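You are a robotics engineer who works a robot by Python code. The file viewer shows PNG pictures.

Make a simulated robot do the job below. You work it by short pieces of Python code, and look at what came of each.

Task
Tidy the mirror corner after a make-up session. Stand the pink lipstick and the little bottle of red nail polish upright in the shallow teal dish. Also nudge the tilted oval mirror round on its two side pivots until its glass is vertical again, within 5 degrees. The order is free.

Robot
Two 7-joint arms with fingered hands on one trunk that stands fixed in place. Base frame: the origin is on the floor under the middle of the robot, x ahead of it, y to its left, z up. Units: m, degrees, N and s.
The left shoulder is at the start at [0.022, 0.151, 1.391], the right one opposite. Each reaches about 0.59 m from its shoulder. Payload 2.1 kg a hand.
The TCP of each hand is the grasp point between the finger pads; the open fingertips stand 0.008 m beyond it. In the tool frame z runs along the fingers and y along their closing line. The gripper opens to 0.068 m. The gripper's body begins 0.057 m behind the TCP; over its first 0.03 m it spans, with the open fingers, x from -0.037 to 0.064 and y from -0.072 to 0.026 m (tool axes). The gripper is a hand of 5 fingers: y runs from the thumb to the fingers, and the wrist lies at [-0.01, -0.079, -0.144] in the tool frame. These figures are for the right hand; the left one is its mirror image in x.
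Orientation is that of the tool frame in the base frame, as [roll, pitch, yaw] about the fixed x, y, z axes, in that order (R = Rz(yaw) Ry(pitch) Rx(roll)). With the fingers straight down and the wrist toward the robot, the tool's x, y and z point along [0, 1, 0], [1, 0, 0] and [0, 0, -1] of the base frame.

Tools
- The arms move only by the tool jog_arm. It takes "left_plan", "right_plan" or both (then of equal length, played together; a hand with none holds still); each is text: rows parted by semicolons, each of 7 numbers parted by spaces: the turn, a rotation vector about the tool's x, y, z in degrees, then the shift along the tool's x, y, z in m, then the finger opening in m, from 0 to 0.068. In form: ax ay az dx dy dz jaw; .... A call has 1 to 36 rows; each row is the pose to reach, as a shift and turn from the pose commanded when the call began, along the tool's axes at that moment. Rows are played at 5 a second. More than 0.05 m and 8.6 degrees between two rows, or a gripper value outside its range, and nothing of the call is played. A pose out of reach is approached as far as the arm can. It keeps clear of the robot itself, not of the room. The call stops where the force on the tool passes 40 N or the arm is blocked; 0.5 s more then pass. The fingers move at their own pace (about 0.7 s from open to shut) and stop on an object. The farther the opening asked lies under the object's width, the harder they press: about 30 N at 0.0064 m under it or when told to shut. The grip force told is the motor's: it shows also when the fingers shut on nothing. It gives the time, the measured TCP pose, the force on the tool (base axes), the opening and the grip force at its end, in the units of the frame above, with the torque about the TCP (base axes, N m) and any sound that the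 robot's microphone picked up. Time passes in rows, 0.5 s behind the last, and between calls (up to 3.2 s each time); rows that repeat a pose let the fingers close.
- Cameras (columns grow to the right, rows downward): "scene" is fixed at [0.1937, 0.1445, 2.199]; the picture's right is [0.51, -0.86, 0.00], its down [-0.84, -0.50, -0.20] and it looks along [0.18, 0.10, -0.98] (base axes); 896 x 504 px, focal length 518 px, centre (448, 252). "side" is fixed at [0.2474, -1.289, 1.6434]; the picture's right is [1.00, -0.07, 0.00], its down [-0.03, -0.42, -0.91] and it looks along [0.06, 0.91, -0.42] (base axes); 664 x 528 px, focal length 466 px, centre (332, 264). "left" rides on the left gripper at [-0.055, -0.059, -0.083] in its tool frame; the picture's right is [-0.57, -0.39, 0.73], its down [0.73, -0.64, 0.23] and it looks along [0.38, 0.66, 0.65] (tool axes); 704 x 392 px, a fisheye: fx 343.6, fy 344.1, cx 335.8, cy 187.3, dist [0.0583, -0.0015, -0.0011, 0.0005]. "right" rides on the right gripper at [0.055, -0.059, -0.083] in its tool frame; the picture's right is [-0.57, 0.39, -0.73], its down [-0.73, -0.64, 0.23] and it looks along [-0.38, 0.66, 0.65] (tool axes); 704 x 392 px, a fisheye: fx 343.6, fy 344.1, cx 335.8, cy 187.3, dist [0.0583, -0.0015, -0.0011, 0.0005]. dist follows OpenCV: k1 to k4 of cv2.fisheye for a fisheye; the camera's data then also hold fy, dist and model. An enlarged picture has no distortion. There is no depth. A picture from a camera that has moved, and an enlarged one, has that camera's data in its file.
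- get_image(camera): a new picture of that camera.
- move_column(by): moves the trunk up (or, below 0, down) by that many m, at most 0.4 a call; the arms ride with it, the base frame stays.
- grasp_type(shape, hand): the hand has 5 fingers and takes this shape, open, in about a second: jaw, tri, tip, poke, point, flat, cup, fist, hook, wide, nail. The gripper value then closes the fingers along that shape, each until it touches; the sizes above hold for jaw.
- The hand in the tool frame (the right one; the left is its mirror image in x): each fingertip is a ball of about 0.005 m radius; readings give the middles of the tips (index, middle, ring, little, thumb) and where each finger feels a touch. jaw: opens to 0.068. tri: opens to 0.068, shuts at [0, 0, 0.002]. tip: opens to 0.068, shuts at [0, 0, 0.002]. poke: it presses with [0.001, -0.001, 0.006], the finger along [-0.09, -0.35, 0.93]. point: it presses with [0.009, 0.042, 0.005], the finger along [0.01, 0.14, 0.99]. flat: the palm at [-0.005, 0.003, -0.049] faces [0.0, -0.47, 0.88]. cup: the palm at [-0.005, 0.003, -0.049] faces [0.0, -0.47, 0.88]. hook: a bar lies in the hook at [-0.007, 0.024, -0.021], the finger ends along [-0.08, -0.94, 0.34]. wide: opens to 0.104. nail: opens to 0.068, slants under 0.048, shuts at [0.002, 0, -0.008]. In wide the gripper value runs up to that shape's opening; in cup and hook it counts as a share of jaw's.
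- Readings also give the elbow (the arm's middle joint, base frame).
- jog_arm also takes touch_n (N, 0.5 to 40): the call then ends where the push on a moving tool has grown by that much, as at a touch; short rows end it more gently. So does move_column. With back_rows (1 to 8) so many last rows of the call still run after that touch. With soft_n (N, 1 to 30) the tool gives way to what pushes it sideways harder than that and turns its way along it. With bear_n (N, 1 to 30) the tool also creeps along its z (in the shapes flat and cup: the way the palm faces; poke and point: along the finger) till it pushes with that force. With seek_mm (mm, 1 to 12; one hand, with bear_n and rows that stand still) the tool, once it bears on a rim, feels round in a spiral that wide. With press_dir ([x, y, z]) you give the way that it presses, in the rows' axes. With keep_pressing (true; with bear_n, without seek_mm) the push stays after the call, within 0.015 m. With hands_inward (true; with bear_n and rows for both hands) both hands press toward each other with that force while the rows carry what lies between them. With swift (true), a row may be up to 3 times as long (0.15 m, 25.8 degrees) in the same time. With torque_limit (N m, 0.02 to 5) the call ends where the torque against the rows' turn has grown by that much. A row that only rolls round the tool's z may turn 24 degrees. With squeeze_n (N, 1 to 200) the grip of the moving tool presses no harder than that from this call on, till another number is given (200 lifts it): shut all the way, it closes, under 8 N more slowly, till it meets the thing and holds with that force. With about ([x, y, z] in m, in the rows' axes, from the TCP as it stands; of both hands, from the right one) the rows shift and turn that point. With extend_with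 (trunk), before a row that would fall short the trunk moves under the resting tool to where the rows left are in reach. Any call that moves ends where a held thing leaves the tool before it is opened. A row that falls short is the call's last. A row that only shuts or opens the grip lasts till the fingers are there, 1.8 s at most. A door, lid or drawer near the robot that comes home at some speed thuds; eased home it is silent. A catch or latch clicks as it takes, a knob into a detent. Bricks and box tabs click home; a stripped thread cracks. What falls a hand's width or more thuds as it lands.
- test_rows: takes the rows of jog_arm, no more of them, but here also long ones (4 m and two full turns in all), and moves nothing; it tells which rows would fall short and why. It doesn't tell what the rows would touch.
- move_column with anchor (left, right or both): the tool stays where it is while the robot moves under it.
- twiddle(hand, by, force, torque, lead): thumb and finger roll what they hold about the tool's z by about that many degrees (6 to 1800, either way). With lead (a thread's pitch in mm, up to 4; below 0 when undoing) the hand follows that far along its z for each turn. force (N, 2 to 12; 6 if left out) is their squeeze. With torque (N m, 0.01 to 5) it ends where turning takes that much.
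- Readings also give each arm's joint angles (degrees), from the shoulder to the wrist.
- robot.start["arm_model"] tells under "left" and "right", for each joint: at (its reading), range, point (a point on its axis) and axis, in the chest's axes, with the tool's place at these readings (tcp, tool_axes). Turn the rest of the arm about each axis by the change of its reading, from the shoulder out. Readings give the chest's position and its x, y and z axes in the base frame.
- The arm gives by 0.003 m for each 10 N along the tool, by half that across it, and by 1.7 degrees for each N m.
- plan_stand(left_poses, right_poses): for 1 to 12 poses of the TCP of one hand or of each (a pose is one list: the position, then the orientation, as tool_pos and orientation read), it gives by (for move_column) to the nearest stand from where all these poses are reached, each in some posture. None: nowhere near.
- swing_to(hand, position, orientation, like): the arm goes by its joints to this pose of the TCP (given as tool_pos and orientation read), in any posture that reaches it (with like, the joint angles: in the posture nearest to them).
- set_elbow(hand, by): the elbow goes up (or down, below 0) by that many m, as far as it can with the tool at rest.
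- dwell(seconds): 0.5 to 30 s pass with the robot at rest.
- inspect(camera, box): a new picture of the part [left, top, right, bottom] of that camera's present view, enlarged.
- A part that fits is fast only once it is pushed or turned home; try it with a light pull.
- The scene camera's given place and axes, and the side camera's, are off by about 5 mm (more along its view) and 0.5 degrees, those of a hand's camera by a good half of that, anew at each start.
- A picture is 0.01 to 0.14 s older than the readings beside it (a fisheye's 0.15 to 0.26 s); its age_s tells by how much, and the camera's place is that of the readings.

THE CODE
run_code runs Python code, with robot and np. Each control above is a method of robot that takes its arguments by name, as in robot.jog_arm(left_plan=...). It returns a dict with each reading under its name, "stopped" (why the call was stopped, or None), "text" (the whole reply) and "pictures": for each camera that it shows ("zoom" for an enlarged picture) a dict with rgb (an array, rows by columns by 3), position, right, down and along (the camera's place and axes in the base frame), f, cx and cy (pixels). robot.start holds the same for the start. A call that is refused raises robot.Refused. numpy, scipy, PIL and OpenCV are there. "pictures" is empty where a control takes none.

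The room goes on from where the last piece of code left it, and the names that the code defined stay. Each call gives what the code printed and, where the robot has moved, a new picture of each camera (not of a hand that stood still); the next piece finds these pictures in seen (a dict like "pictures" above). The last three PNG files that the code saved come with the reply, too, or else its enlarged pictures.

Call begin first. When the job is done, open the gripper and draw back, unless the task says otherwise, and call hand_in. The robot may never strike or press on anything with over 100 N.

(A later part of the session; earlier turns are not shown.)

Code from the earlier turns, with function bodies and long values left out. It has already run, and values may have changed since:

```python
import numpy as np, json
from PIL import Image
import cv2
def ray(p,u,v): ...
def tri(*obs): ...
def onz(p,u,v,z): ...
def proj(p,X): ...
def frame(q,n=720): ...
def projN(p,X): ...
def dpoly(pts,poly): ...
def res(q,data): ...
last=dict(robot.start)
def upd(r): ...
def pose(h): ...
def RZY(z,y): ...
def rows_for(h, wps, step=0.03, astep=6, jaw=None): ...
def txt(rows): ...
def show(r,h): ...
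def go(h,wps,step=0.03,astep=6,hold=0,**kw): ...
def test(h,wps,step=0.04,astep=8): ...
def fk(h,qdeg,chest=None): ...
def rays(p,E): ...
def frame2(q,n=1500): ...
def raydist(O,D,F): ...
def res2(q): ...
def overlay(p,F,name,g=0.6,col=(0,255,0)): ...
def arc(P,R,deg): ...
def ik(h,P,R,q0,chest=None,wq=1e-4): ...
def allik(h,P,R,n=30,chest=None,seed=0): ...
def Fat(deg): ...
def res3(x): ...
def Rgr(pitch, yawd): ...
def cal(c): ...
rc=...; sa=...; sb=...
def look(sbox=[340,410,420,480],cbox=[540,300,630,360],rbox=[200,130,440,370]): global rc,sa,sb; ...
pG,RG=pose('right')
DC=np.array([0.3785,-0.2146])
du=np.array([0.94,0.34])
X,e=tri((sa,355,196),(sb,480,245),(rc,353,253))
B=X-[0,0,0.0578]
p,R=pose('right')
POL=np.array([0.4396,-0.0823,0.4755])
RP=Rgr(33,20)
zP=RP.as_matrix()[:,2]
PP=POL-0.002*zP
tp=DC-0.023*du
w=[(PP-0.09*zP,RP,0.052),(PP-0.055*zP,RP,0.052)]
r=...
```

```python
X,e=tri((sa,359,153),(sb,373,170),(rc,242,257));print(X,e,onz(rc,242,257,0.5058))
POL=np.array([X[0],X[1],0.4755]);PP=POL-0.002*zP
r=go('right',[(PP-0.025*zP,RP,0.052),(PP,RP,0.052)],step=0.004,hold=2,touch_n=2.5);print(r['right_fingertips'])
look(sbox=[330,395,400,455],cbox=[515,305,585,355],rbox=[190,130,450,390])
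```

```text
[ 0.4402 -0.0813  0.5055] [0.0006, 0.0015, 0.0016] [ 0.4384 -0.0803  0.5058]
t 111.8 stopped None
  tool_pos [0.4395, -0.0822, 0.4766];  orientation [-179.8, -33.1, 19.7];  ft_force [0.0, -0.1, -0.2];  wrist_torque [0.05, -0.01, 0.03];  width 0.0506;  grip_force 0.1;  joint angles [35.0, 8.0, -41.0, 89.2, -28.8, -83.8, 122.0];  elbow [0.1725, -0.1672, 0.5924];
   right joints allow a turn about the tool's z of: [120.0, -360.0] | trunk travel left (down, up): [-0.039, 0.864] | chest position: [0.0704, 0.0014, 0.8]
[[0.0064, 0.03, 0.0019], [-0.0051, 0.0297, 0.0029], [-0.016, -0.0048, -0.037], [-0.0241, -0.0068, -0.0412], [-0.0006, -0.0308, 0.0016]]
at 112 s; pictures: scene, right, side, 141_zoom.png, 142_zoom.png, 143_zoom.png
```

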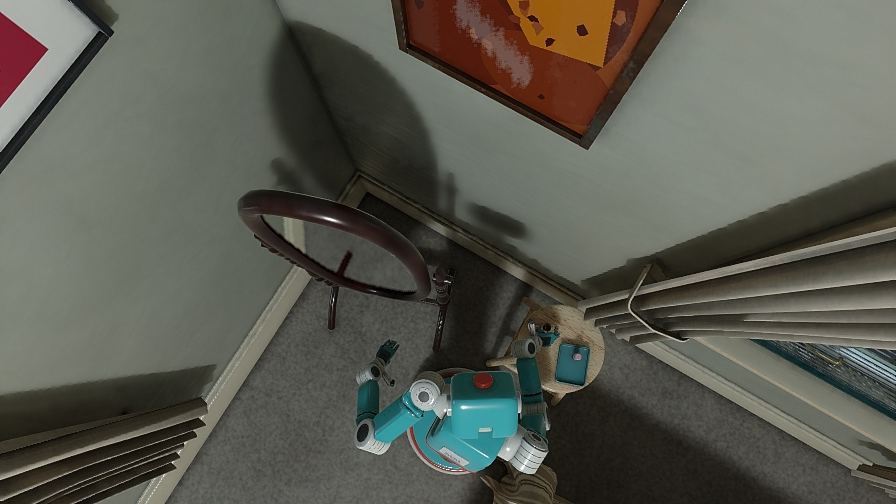

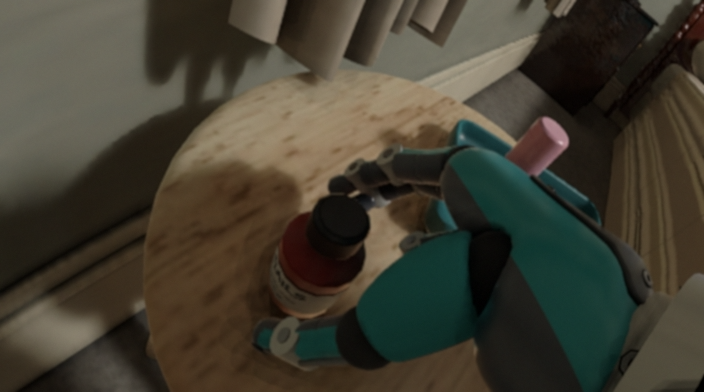

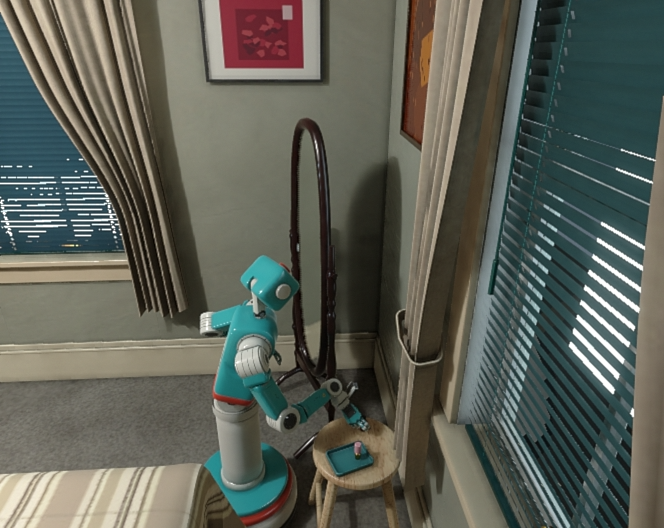

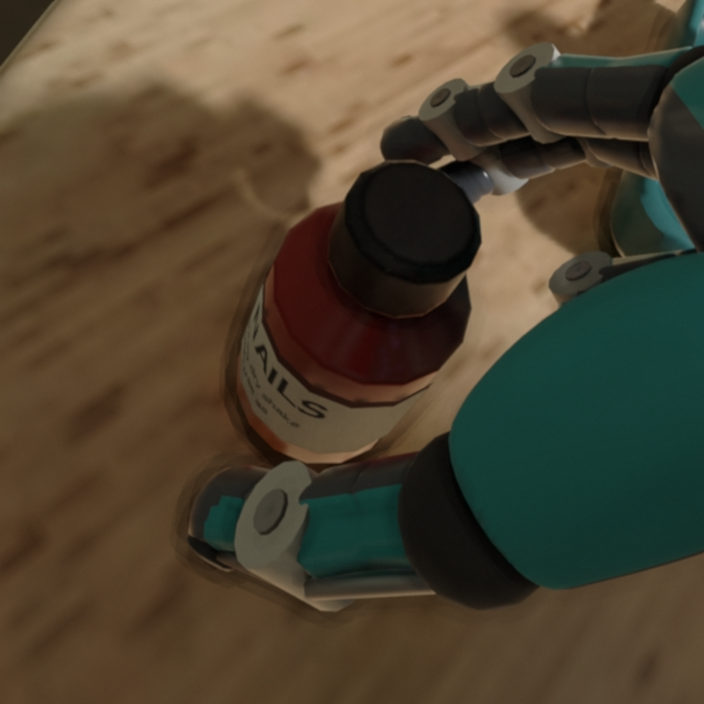

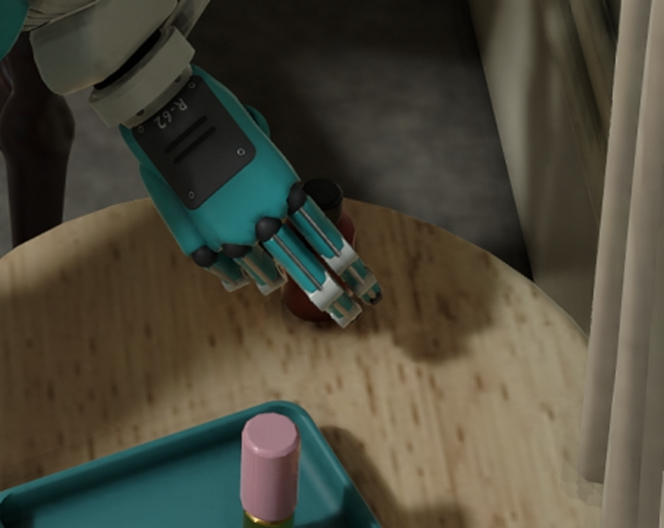

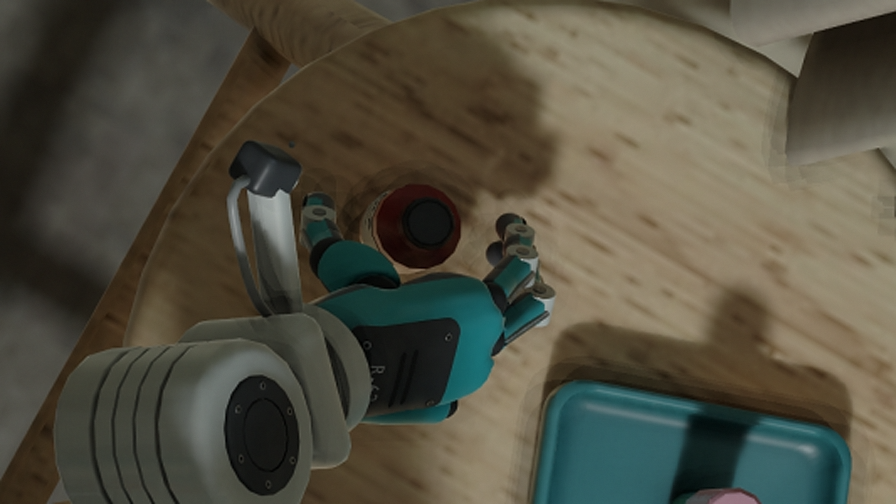

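```python
X,e=tri((sa,321,191),(sb,428,221),(rc,413,215));p,R=pose('right');print(X,e,R.inv().apply(np.array([X[0],X[1],p[2]])-p))
r=upd(robot.jog_arm(right_plan=txt([[0,0,0,0,0,0,0]]*4),squeeze_n=6));show(r,'right');print(r['right_fingertips'])
pG,RG=pose('right')
tl_=[l for l in r['text'].split('\n') if l.startswith('right_touch')]
if r['right_width']>0.012 and tl_:
    r=go('right',[(pG+[0,0,0.012],RG,0.0)],step=0.003,hold=1);print(r['right_fingertips'])
look(sbox=[330,395,400,455],cbox=[515,305,585,355],rbox=[190,130,450,390])
```

```text
[ 0.4397 -0.0808  0.5046] [0.0009, 0.0015, 0.0013] [ 0.0005 -0.0012  0.0004]
t 114.0 stopped None
  tool_pos [0.4394, -0.0823, 0.4765];  orientation [-179.8, -33.1, 19.7];  ft_force [0.4, 0.3, -0.8];  wrist_torque [-0.01, -0.01, -0.01];  width 0.0217;  grip_force 5.3;  joint angles [35.0, 8.0, -41.0, 89.2, -28.8, -83.8, 122.0];  elbow [0.1725, -0.1672, 0.5924];
   right_touch: [[0.0053, 0.0113, 0.0021], [-0.0042, 0.0134, 0.0026], -, -, [-0.0005, -0.015, 0.0019]] | right joints allow a turn about the tool's z of: [120.0, -360.0] | trunk travel left (down, up): [-0.039, 0.864] | chest position: [0.0704, 0.0014, 0.8]
[[0.0056, 0.0154, 0.0025], [-0.0052, 0.0151, 0.0027], [-0.0149, -0.0058, -0.0409], [-0.0238, -0.0047, -0.0449], [0.0006, -0.0181, 0.0017]]
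t 115.1 stopped None
  tool_pos [0.4395, -0.0816, 0.4901];  orientation [-179.8, -33.1, 19.7];  ft_force [-0.1, 0.6, -0.5];  wrist_torque [0.04, -0.01, 0.01];  width 0.0217;  grip_force 5.8;  joint angles [35.4, 8.1, -40.4, 92.2, -28.3, -86.3, 119.8];  elbow [0.173, -0.1649, 0.593];
   right_touch: [[0.0056, 0.0118, 0.0007], [-0.0047, 0.0127, 0.0028], -, -, [0.0002, -0.015, 0.0023]] | right joints allow a turn about the tool's z of: [120.0, -360.0] | trunk travel left (down, up): [-0.039, 0.864] | chest position: [0.0704, 0.0014, 0.8]
[[0.0056, 0.0154, 0.0025], [-0.0044, 0.0145, 0.0029], [-0.0158, -0.0052, -0.0417], [-0.0238, -0.0047, -0.0449], [0.0006, -0.0181, 0.0017]]
at 115 s; pictures: scene, right, side, 147_zoom.png, 148_zoom.png, 149_zoom.png
```

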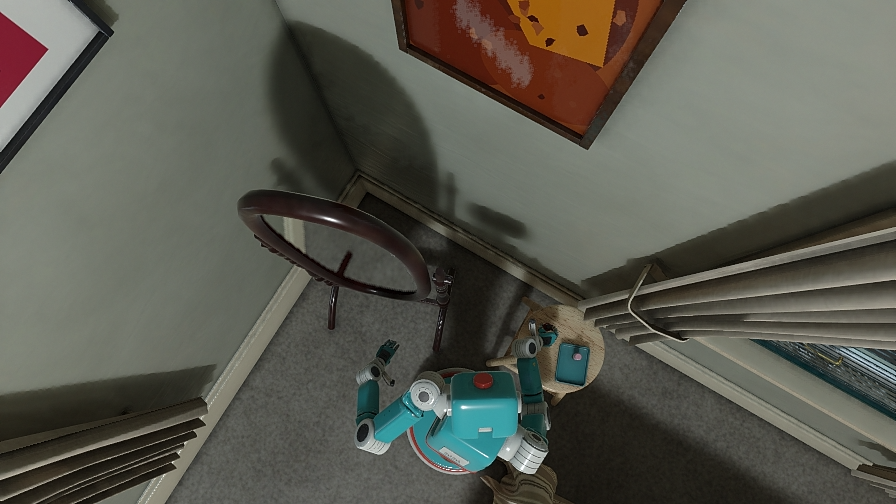

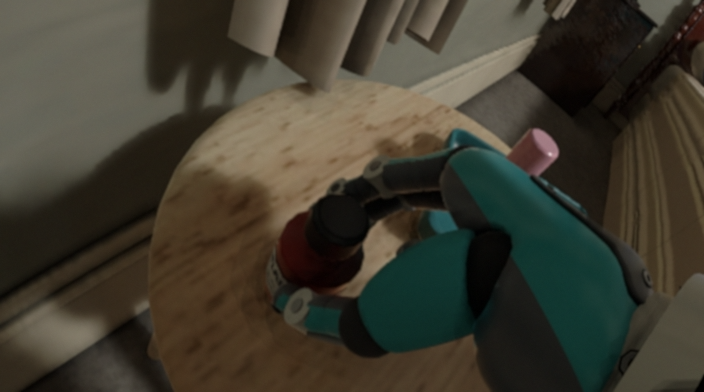

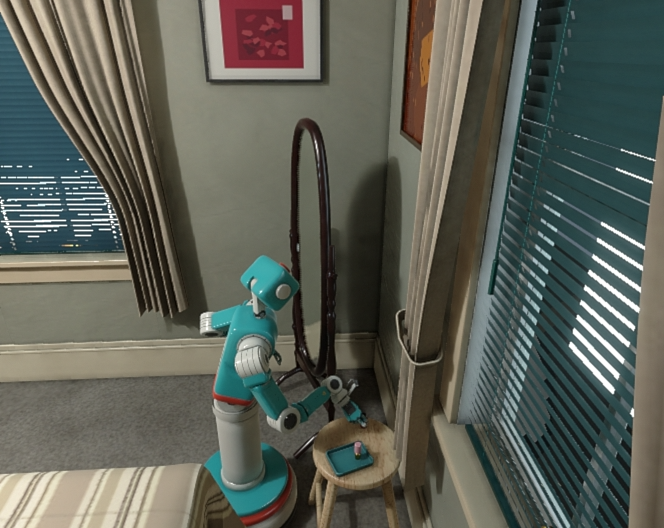

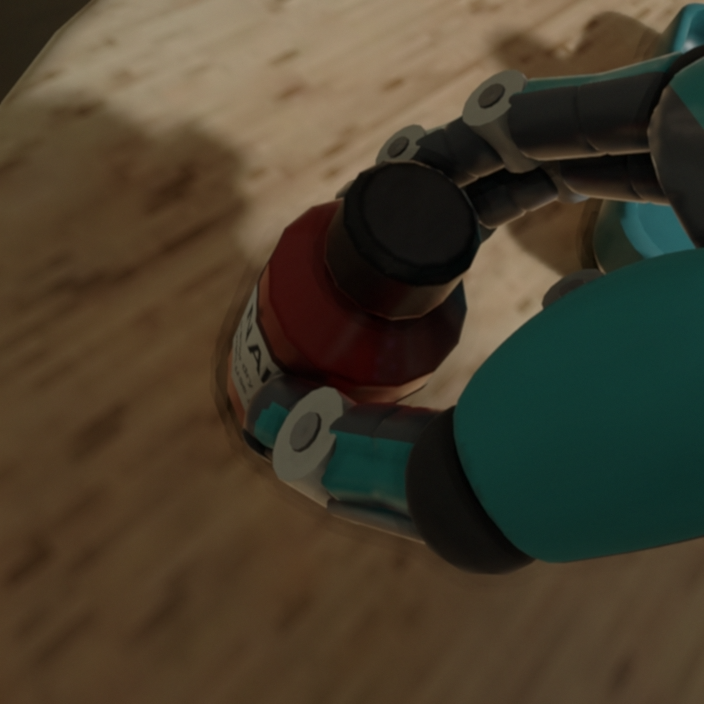

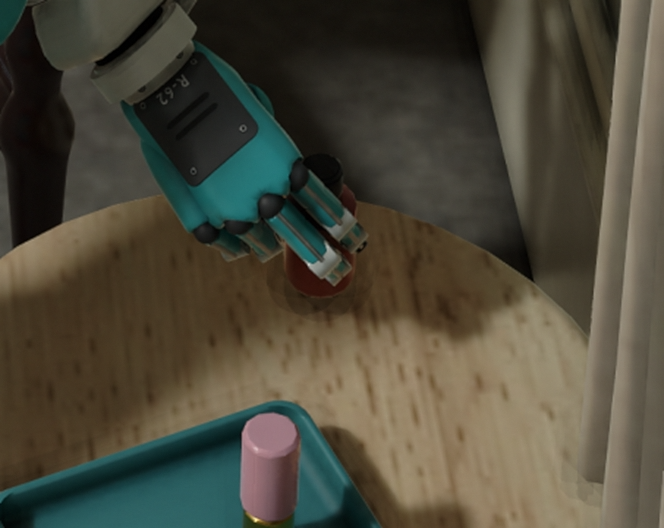

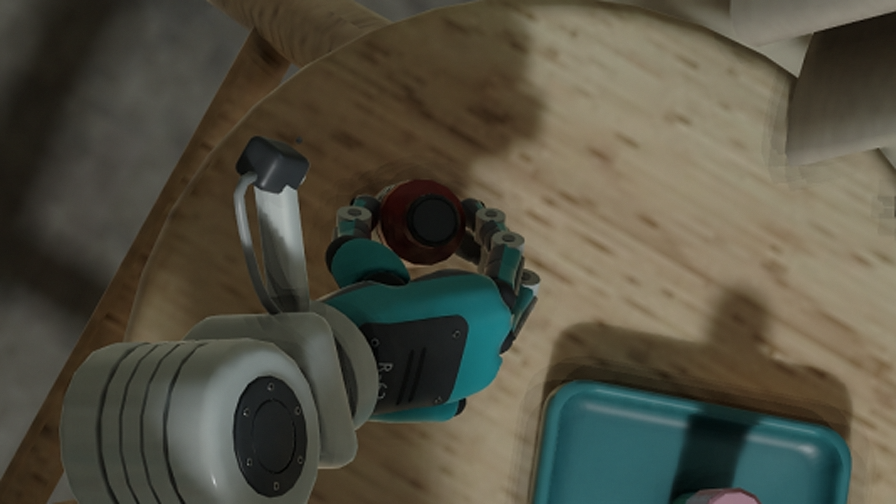

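```python
r=upd(robot.move_column(by=0.045));show(r,'right')
T=np.array([tp[0]-0.0005,tp[1]-0.0012,0])
w=[([0.43,-0.09,0.552],RG,0.0),(T+[0,0,0.552],RG,0.0)]
r=test('right',w+[(T+[0,0,0.477],RG,0.0)])
if 'every row' in r['text']:
    r=go('right',w,step=0.007)
    r=go('right',[(T+[0,0,0.50],RG,0.0)],step=0.005,hold=1,touch_n=3);print(r['right_fingertips'])
    look(sbox=[310,415,390,485],cbox=[530,330,620,395],rbox=[180,130,440,390])
```

```text
t 116.3 stopped None
  tool_pos [0.4399, -0.082, 0.5344];  orientation [180.0, -33.0, 19.8];  ft_force [-0.1, -1.4, 0.8];  wrist_torque [0.02, 0.03, 0.04];  width 0.0216;  grip_force 5.8;  joint angles [23.5, -15.0, -12.8, 89.2, -48.6, -68.1, 98.0];  elbow [0.1348, -0.0894, 0.6372];
   right_touch: [[0.0065, 0.0122, 0.0023], [-0.005, 0.0124, 0.0026], -, -, [0.0003, -0.0139, 0.002]] | trunk travel left (down, up): [-0.084, 0.819] | chest position: [0.0619, 0.0006, 0.8459]
7 every row is in reach
right fingertips at the last pose, as now bent (base frame): [[0.368, -0.236, 0.478], [0.359, -0.24, 0.472], [0.321, -0.232, 0.504], [0.313, -0.235, 0.502], [0.351, -0.207, 0.476]]
t 121.9 stopped None
  tool_pos [0.3563, -0.2257, 0.5515];  orientation [180.0, -33.0, 19.9];  ft_force [0.4, -0.2, -0.2];  wrist_torque [0.02, -0.01, 0.03];  width 0.0224;  grip_force 5.9;  joint angles [1.1, 24.4, -7.2, 123.8, -16.0, -75.1, 101.1];  elbow [0.0569, -0.2378, 0.6399];
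   right_touch: [[0.0043, 0.0123, 0.0022], [-0.0065, 0.0122, 0.0023], -, -, [-0.0009, -0.0149, 0.0025]] | right joints allow a turn about the tool's z of: [230.0, -340.0] | trunk travel left (down, up): [-0.084, 0.819] | chest position: [0.0607, 0.001, 0.8444]
t 124.6 stopped None
  tool_pos [0.3567, -0.222, 0.5014];  orientation [180.0, -33.0, 19.8];  ft_force [-0.8, 0.0, -1.1];  wrist_torque [0.02, 0.0, 0.02];  width 0.0221;  grip_force 6.1;  joint angles [0.4, 20.7, -9.4, 110.4, -22.4, -62.6, 106.3];  elbow [0.0493, -0.2247, 0.6331];
   right_touch: [[0.0056, 0.0114, 0.0022], [-0.0057, 0.0119, 0.003], -, -, [-0.0011, -0.0149, 0.0024]] | right joints allow a turn about the tool's z of: [230.0, -330.0] | trunk travel left (down, up): [-0.084, 0.819] | chest position: [0.0607, 0.0011, 0.8444]
[[0.0061, 0.0146, 0.002], [-0.0048, 0.0154, 0.0025], [-0.0164, -0.0027, -0.0427], [-0.0238, -0.0044, -0.0462], [-0.0008, -0.0183, 0.0021]]
at 125 s; pictures: scene, right, left, side, 155_zoom.png, 156_zoom.png, 157_zoom.png
```

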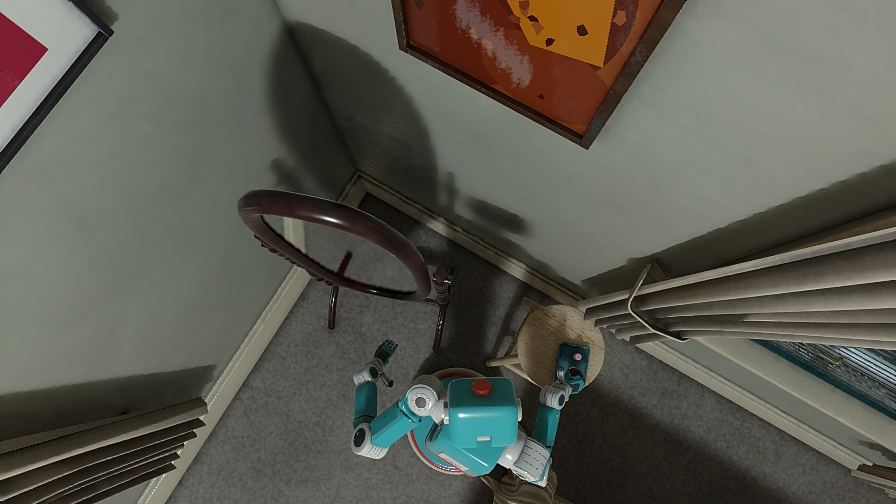

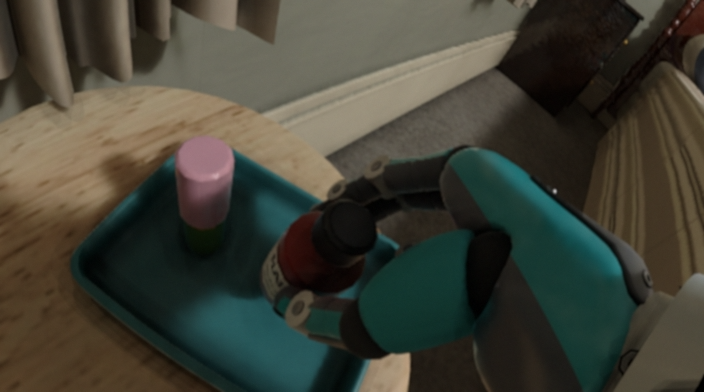

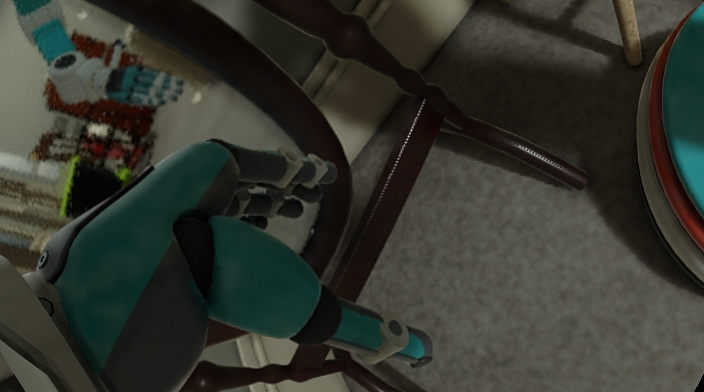

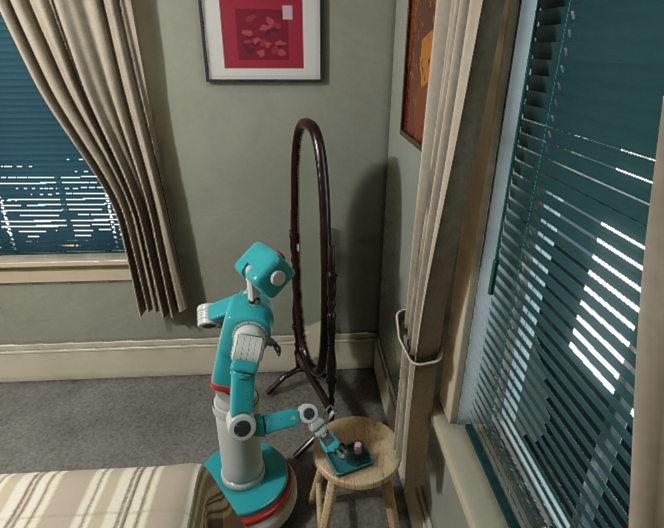

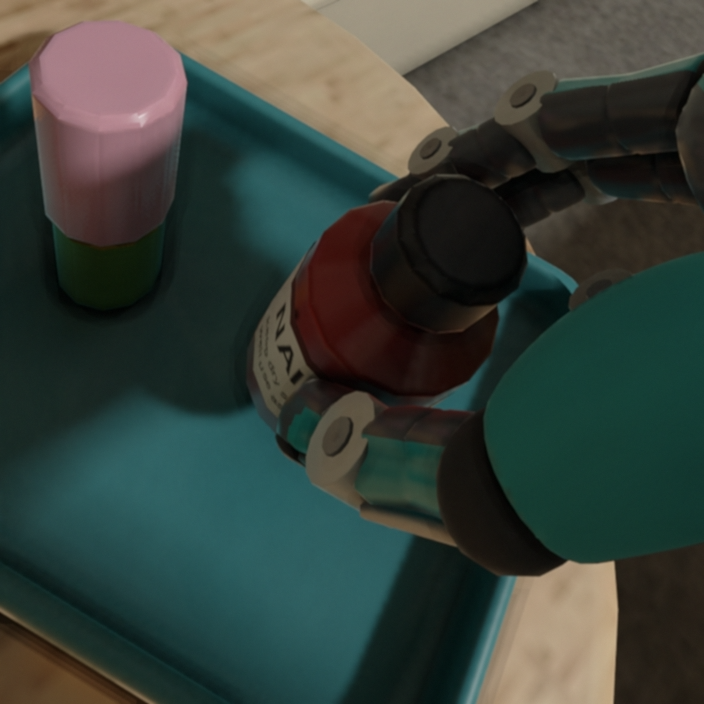

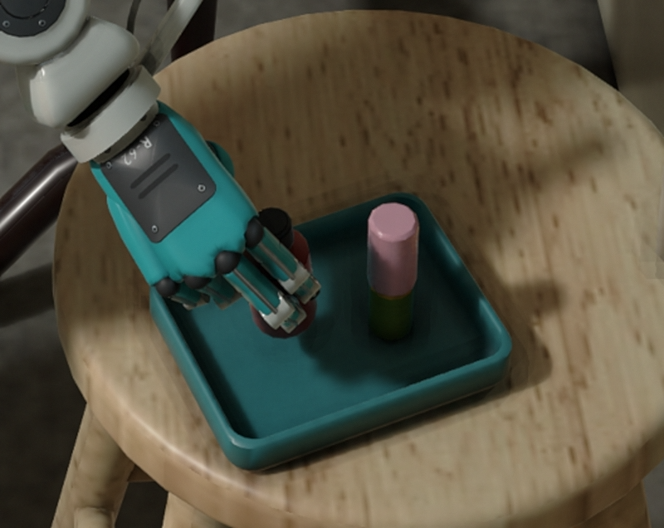

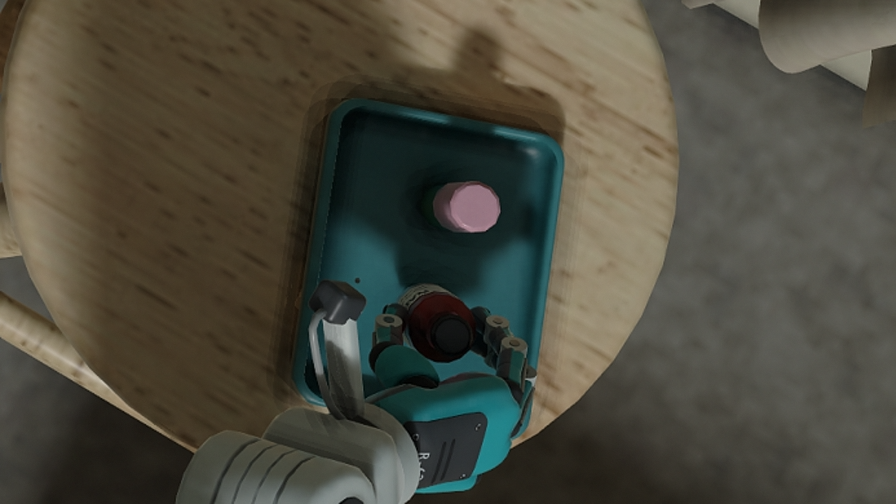

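```python
X,e=tri((sa,273,219),(sb,451,335),(rc,463,235));p,R=pose('right');print(X,e)
tips=p+R.apply(np.array(last['right_fingertips']));gc=(tips[4]*2+tips[0]+tips[1])/4+R.apply([0,-0.0005,0]);print('grip centre',gc)
a=X-gc;print(a,np.linalg.norm(a),np.degrees(np.arctan2(a[:2],a[2])))
def bottle(top,ax,n=40):
    ax=ax/np.linalg.norm(ax);u=np.cross(ax,[0,1,0]);u/=np.linalg.norm(u);v=np.cross(ax,u);t=np.linspace(0,2*np.pi,n)
    return [top-ax*h+r_*(np.outer(np.cos(t),u)+np.outer(np.sin(t),v)) for h,r_ in [(0.001,0.008),(0.0105,0.008),(0.0205,0.0135),(0.052,0.0135)]]
def drawb(c,rings,box,name,sc=4):
    im=(np.clip((c['rgb']/255.)**0.5,0,1)*255).astype(np.uint8)[box[1]:box[3],box[0]:box[2]]
    im=cv2.resize(im,None,fx=sc,fy=sc,interpolation=cv2.INTER_CUBIC)
    for g in rings: cv2.polylines(im,[np.round(((projN(c,g)-box[:2]+.5)*sc)).astype(np.int32)],True,(255,255,0),1,cv2.LINE_AA)
    Image.fromarray(im).save(name)
rings=bottle(X,a)
drawb(sa,rings,np.array([200,180,360,360]),'a.png');drawb(sb,rings,np.array([360,260,520,400]),'b.png');drawb(rc,rings,np.array([200,140,560,500]),'c.png',2)
```

```text
[ 0.3542 -0.2195  0.531 ] [0.0006, 0.0027, 0.0025]
grip centre [ 0.357  -0.2196  0.4995]
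[-0.0028  0.0001  0.0314] 0.03155179630465572 [-5.0687  0.1164]
at 125 s; pictures: a.png, b.png, c.png
```

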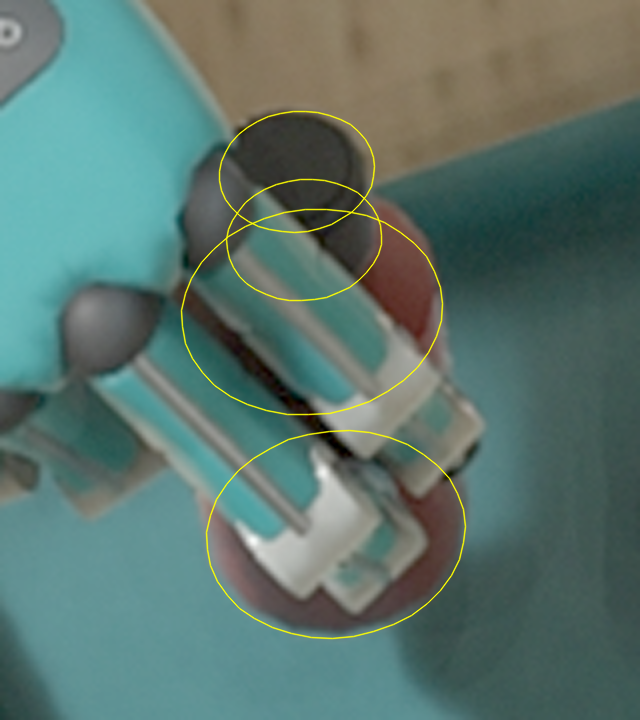

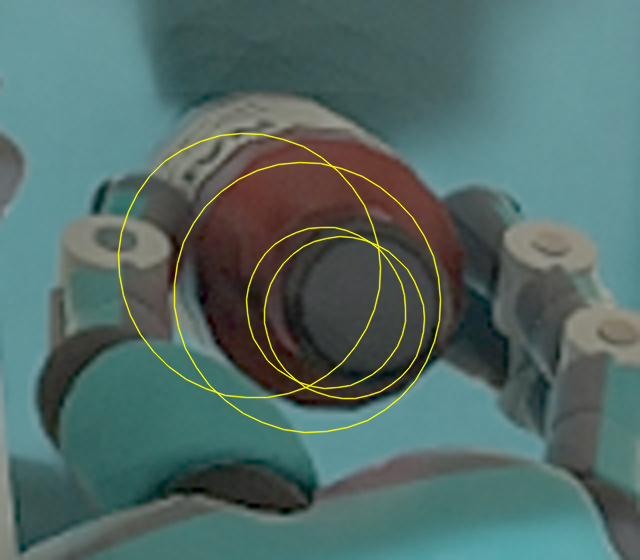

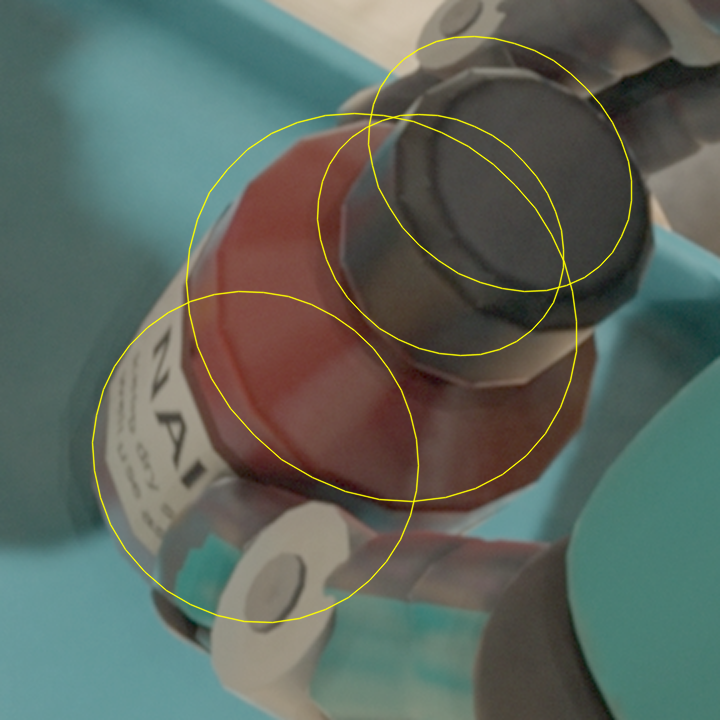

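```python
RP2=Rgr(27,20)
r=go('right',[(T+[0.001,0,0.498],RP2,0.0),(T+[0.001,0,0.485],RP2,0.0)],step=0.003,astep=1.5,hold=1,touch_n=2.5)
p,R=pose('right')
r=go('right',[(p+[0,0,-0.009],R,0.0)],step=0.0007,touch_n=2);print(r['right_fingertips'])
look(sbox=[310,415,390,485],cbox=[530,330,620,395],rbox=[180,130,440,390])
```

```text
t 127.2 stopped None
  tool_pos [0.3581, -0.2243, 0.4849];  orientation [-179.8, -27.1, 20.0];  ft_force [0.1, 0.4, 0.3];  wrist_torque [0.01, 0.01, -0.02];  width 0.0221;  grip_force 5.9;  joint angles [4.0, 20.0, -10.8, 105.5, -21.4, -65.6, 103.0];  elbow [0.0647, -0.2241, 0.6334];
   right_touch: [[0.0049, 0.012, 0.0026], [-0.0051, 0.0119, 0.0032], -, -, [-0.0006, -0.0154, 0.0009]] | right joints allow a turn about the tool's z of: [220.0, -340.0] | trunk travel left (down, up): [-0.084, 0.819] | chest position: [0.0608, 0.0012, 0.8444]
t 129.8 stopped stopped in row 11 (right hand): the force on the tool changed by as much as was asked; the commanded pose now lies on the row's line, as far along as the tool got
  tool_pos [0.3585, -0.2241, 0.4795];  orientation [-179.8, -27.1, 20.0];  ft_force [-0.5, -0.5, 1.4];  wrist_torque [-0.01, -0.01, 0.0];  width 0.0243;  grip_force 5.8;  joint angles [4.3, 19.5, -11.0, 103.8, -22.1, -64.4, 103.4];  elbow [0.0632, -0.2188, 0.6318];
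   right_touch: [[0.0055, 0.0112, 0.0017], [-0.0061, 0.0123, 0.0018], -, -, [0.0002, -0.0151, 0.0021]] | right joints allow a turn about the tool's z of: [220.0, -340.0] | trunk travel left (down, up): [-0.084, 0.819] | chest position: [0.0607, 0.0012, 0.8444] | stopped in row 11 (right hand): the force on the tool changed by as much as was asked; the commanded pose now lies on the row's line, as far along as the tool got
[[0.0061, 0.0146, 0.002], [-0.0064, 0.0151, 0.0015], [-0.0164, -0.0027, -0.0427], [-0.0238, -0.0044, -0.0462], [-0.0002, -0.0182, 0.0015]]
at 130 s; pictures: scene, right, side, 161_zoom.png, 162_zoom.png, 163_zoom.png
```

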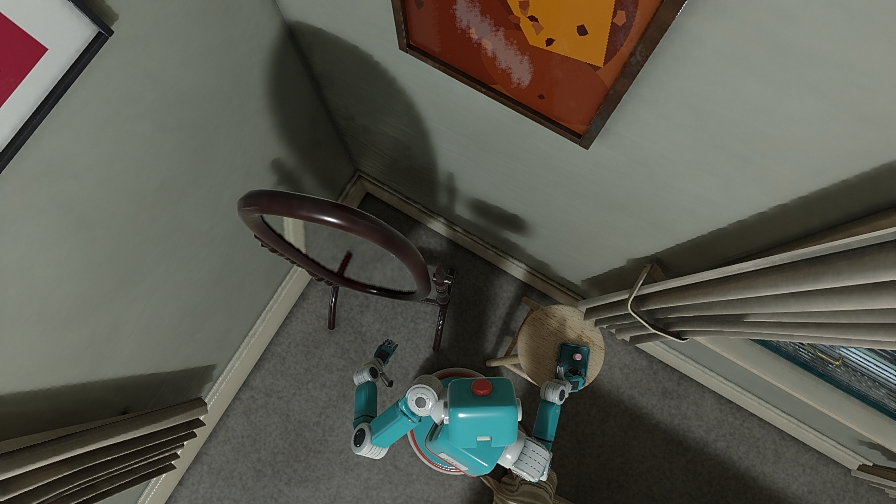

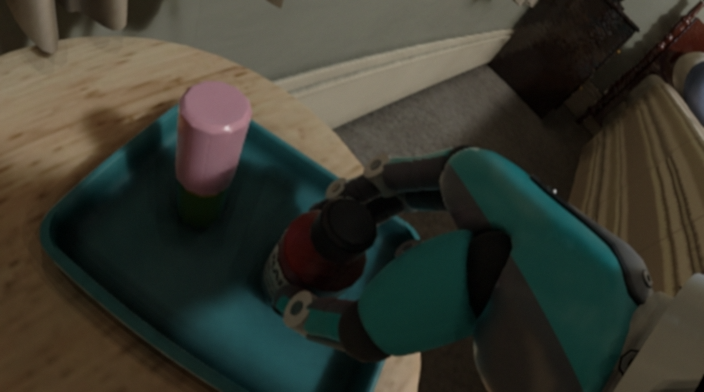

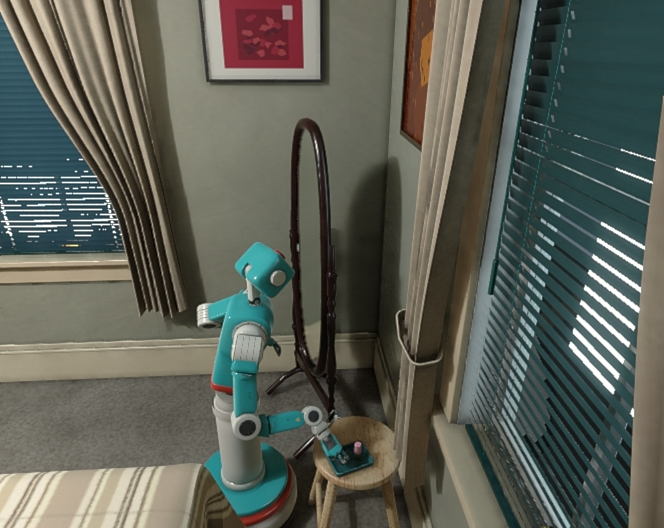

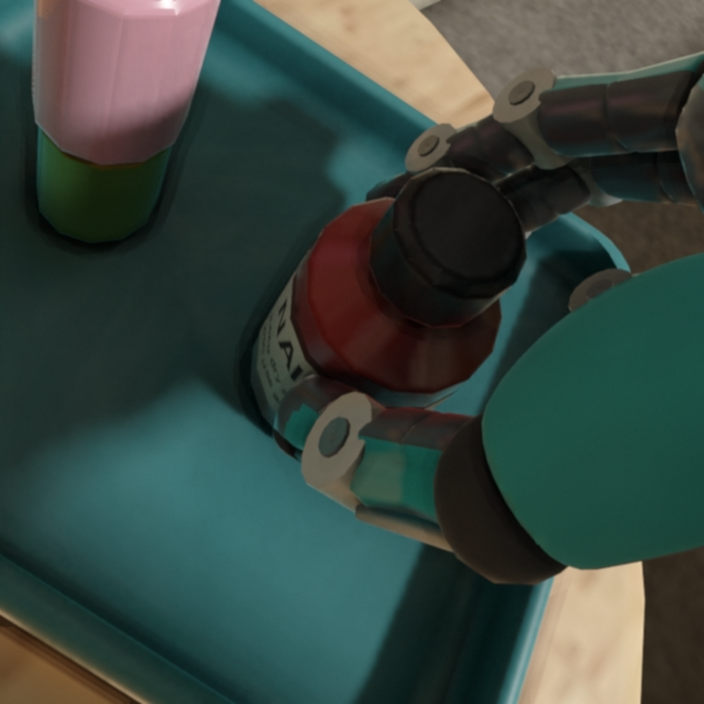

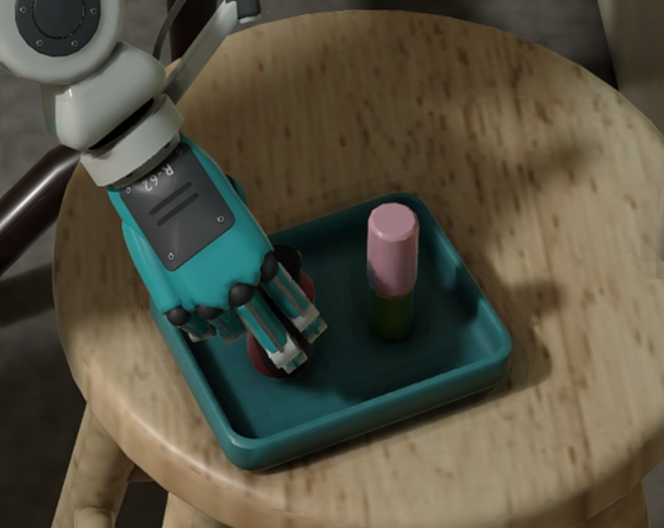

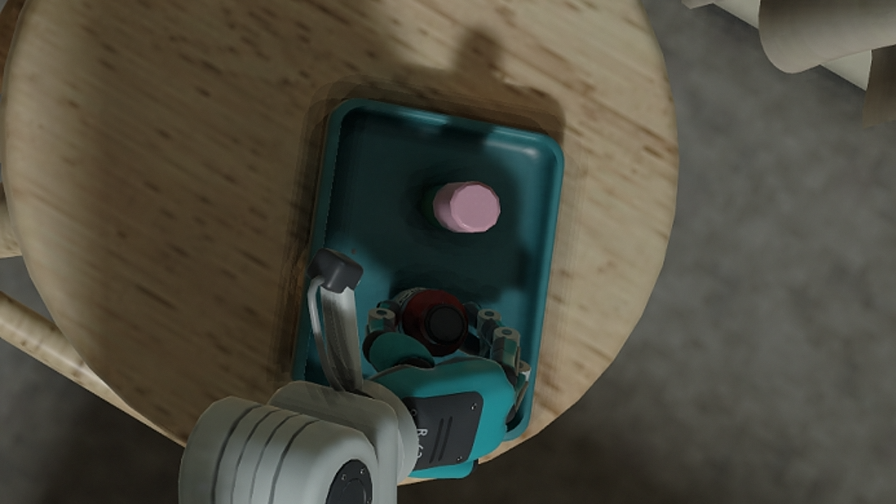

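```python
r=upd(robot.jog_arm(right_plan=txt([[0,0,0,0,0,0,j] for j in (0.028,0.032,0.036,0.041,0.046,0.046)])));show(r,'right');print(r['right_fingertips'])
look(sbox=[310,415,390,485],cbox=[530,330,620,395],rbox=[180,130,440,390])
```

```text
t 132.2 stopped None
  tool_pos [0.3586, -0.2241, 0.4793];  orientation [-179.8, -27.1, 20.0];  ft_force [0.1, -0.1, 0.5];  wrist_torque [-0.03, -0.04, 0.02];  width 0.0441;  grip_force 0.0;  joint angles [4.3, 19.5, -11.0, 103.8, -22.1, -64.4, 103.5];  elbow [0.0632, -0.2188, 0.6318];
   right joints allow a turn about the tool's z of: [220.0, -340.0] | trunk travel left (down, up): [-0.084, 0.819] | chest position: [0.0608, 0.0012, 0.8444]
[[0.0056, 0.0274, 0.0018], [-0.0057, 0.0266, 0.0019], [-0.0172, -0.0038, -0.037], [-0.0239, -0.0048, -0.0406], [-0.0001, -0.0284, 0.0027]]
at 132 s; pictures: scene, right, side, 166_zoom.png, 167_zoom.png, 168_zoom.png
```

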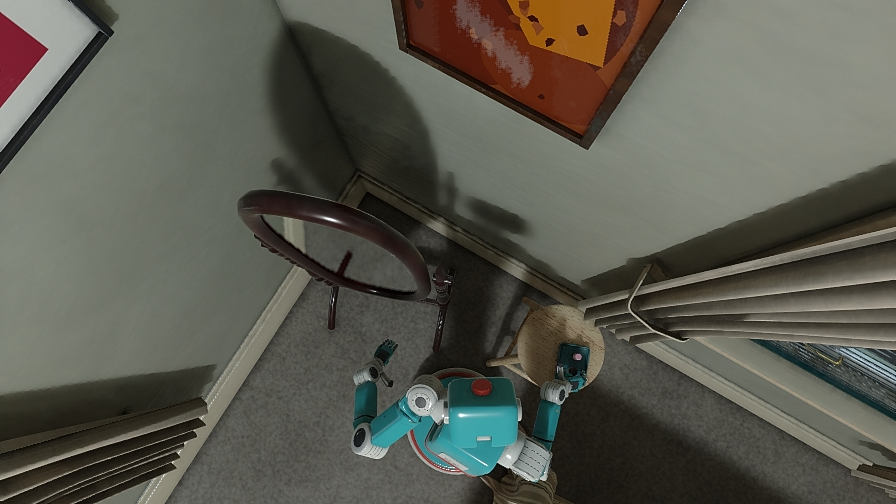

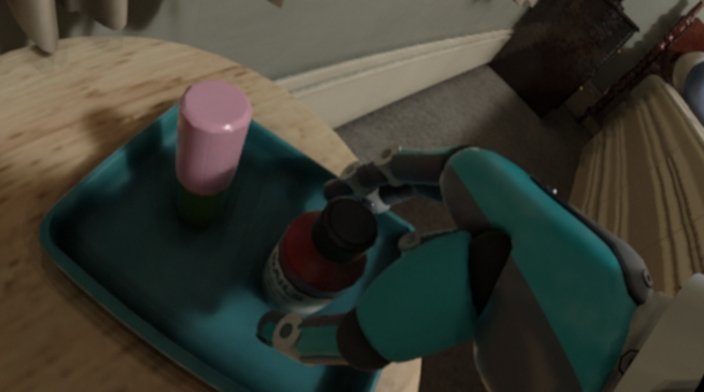

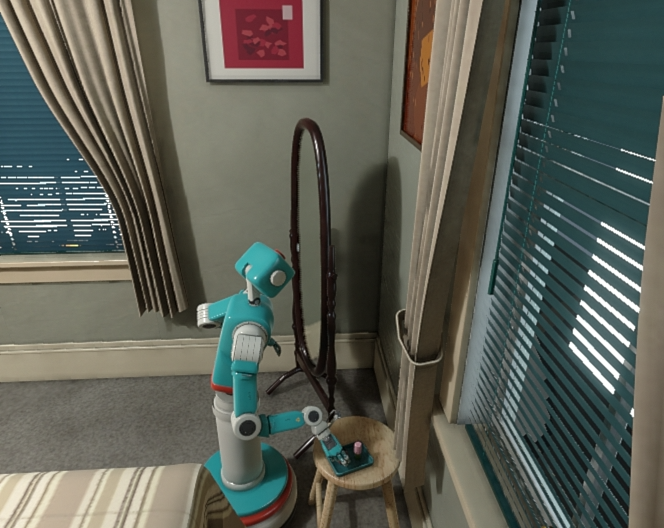

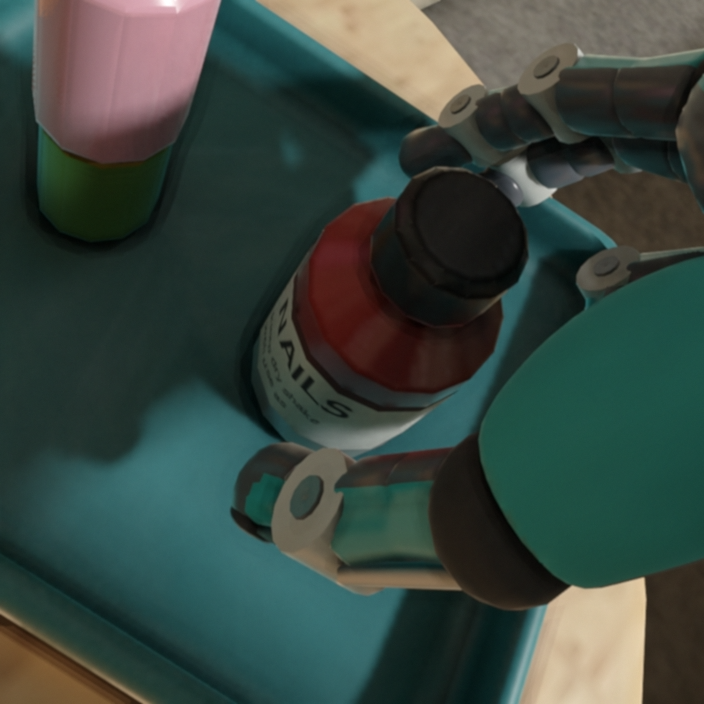

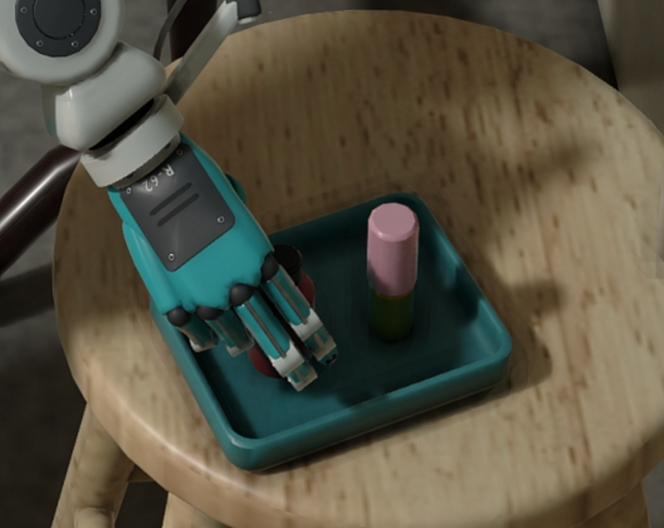

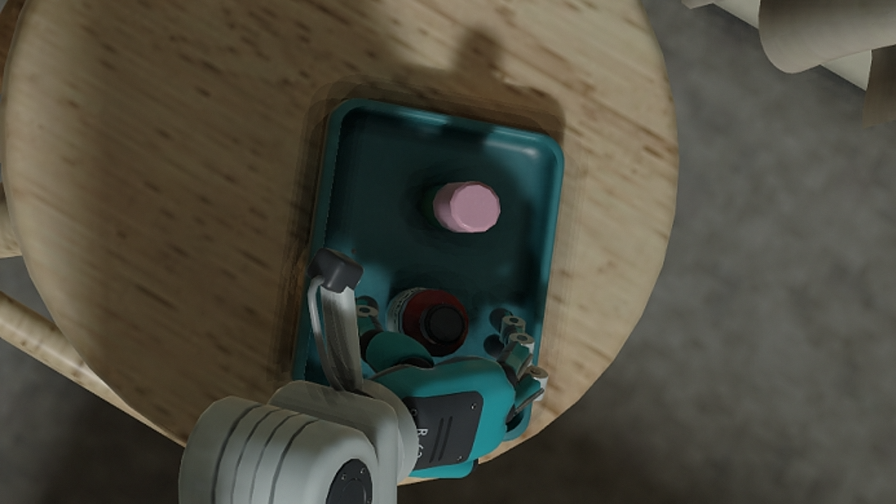

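```python
p,R=pose('right');z=R.as_matrix()[:,2]
r=go('right',[(p-0.025*z,R,0.046),(p-0.025*z+[0,0,0.06],R,0.046)],step=0.005)
r=upd(robot.move_column(by=0.35));show(r,'right');show(r,'left')
r=upd(robot.jog_arm(right_plan='0 0 0 0 0 0 0.068;0 0 0 0 0 0 0.068'))
r=upd(robot.dwell(seconds=5));show(r,'right')
sa=cal(robot.inspect(camera='side',box=[310,410,405,490])['pictures']['zoom'])
n2=robot.inspect(camera='side',box=[230,110,400,470])['pictures']['zoom']
n1=robot.inspect(camera='scene',box=[230,130,470,360])['pictures']['zoom']
```

```text
t 135.9 stopped None
  tool_pos [0.3473, -0.2293, 0.5618];  orientation [-179.8, -27.1, 20.0];  ft_force [0.0, -0.4, -0.4];  wrist_torque [0.01, 0.01, 0.02];  width 0.0441;  grip_force 0.1;  joint angles [2.6, 24.3, -5.7, 127.4, -13.5, -84.1, 94.5];  elbow [0.0605, -0.2389, 0.6402];
   right joints allow a turn about the tool's z of: [230.0, -350.0] | trunk travel left (down, up): [-0.084, 0.819] | chest position: [0.0593, 0.0004, 0.8461]
t 140.6 stopped None
  tool_pos [0.3474, -0.2263, 0.9126];  orientation [-179.8, -27.0, 20.1];  ft_force [-0.8, -0.1, -0.4];  wrist_torque [-0.02, 0.0, 0.01];  width 0.0441;  grip_force 0.0;  joint angles [3.8, -5.3, 11.4, 114.1, -24.0, -72.8, 64.4];  elbow [0.0608, -0.138, 0.9788];
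   trunk travel left (down, up): [-0.434, 0.469] | chest position: [0.0118, 0.0011, 1.1954]
t 140.6 stopped None
  tool_pos [0.0996, 0.3212, 0.8332];  orientation [-179.9, 0.2, 89.9];  ft_force [-0.5, -1.4, 0.4];  wrist_torque [0.0, 0.03, 0.02];  width 0.0653;  grip_force 0.0;  joint angles [-59.0, 22.3, 33.5, 110.4, 72.0, -31.6, -41.8];  elbow [-0.1318, 0.2482, 1.0804];
   trunk travel left (down, up): [-0.434, 0.469] | chest position: [0.0118, 0.0011, 1.1954]
t 151.8 stopped None
  tool_pos [0.3483, -0.2281, 0.9118];  orientation [-179.8, -27.0, 20.0];  ft_force [0.0, 0.3, -0.4];  wrist_torque [-0.02, -0.03, 0.01];  width 0.0614;  grip_force 0.1;  joint angles [3.7, -5.2, 11.5, 114.2, -23.7, -72.8, 64.3];  elbow [0.0596, -0.1325, 0.9764];
   trunk travel left (down, up): [-0.434, 0.469] | chest position: [0.0117, 0.001, 1.1953]
at 152 s; pictures: scene, right, left, side, 174_zoom.png, 175_zoom.png, 176_zoom.png
```

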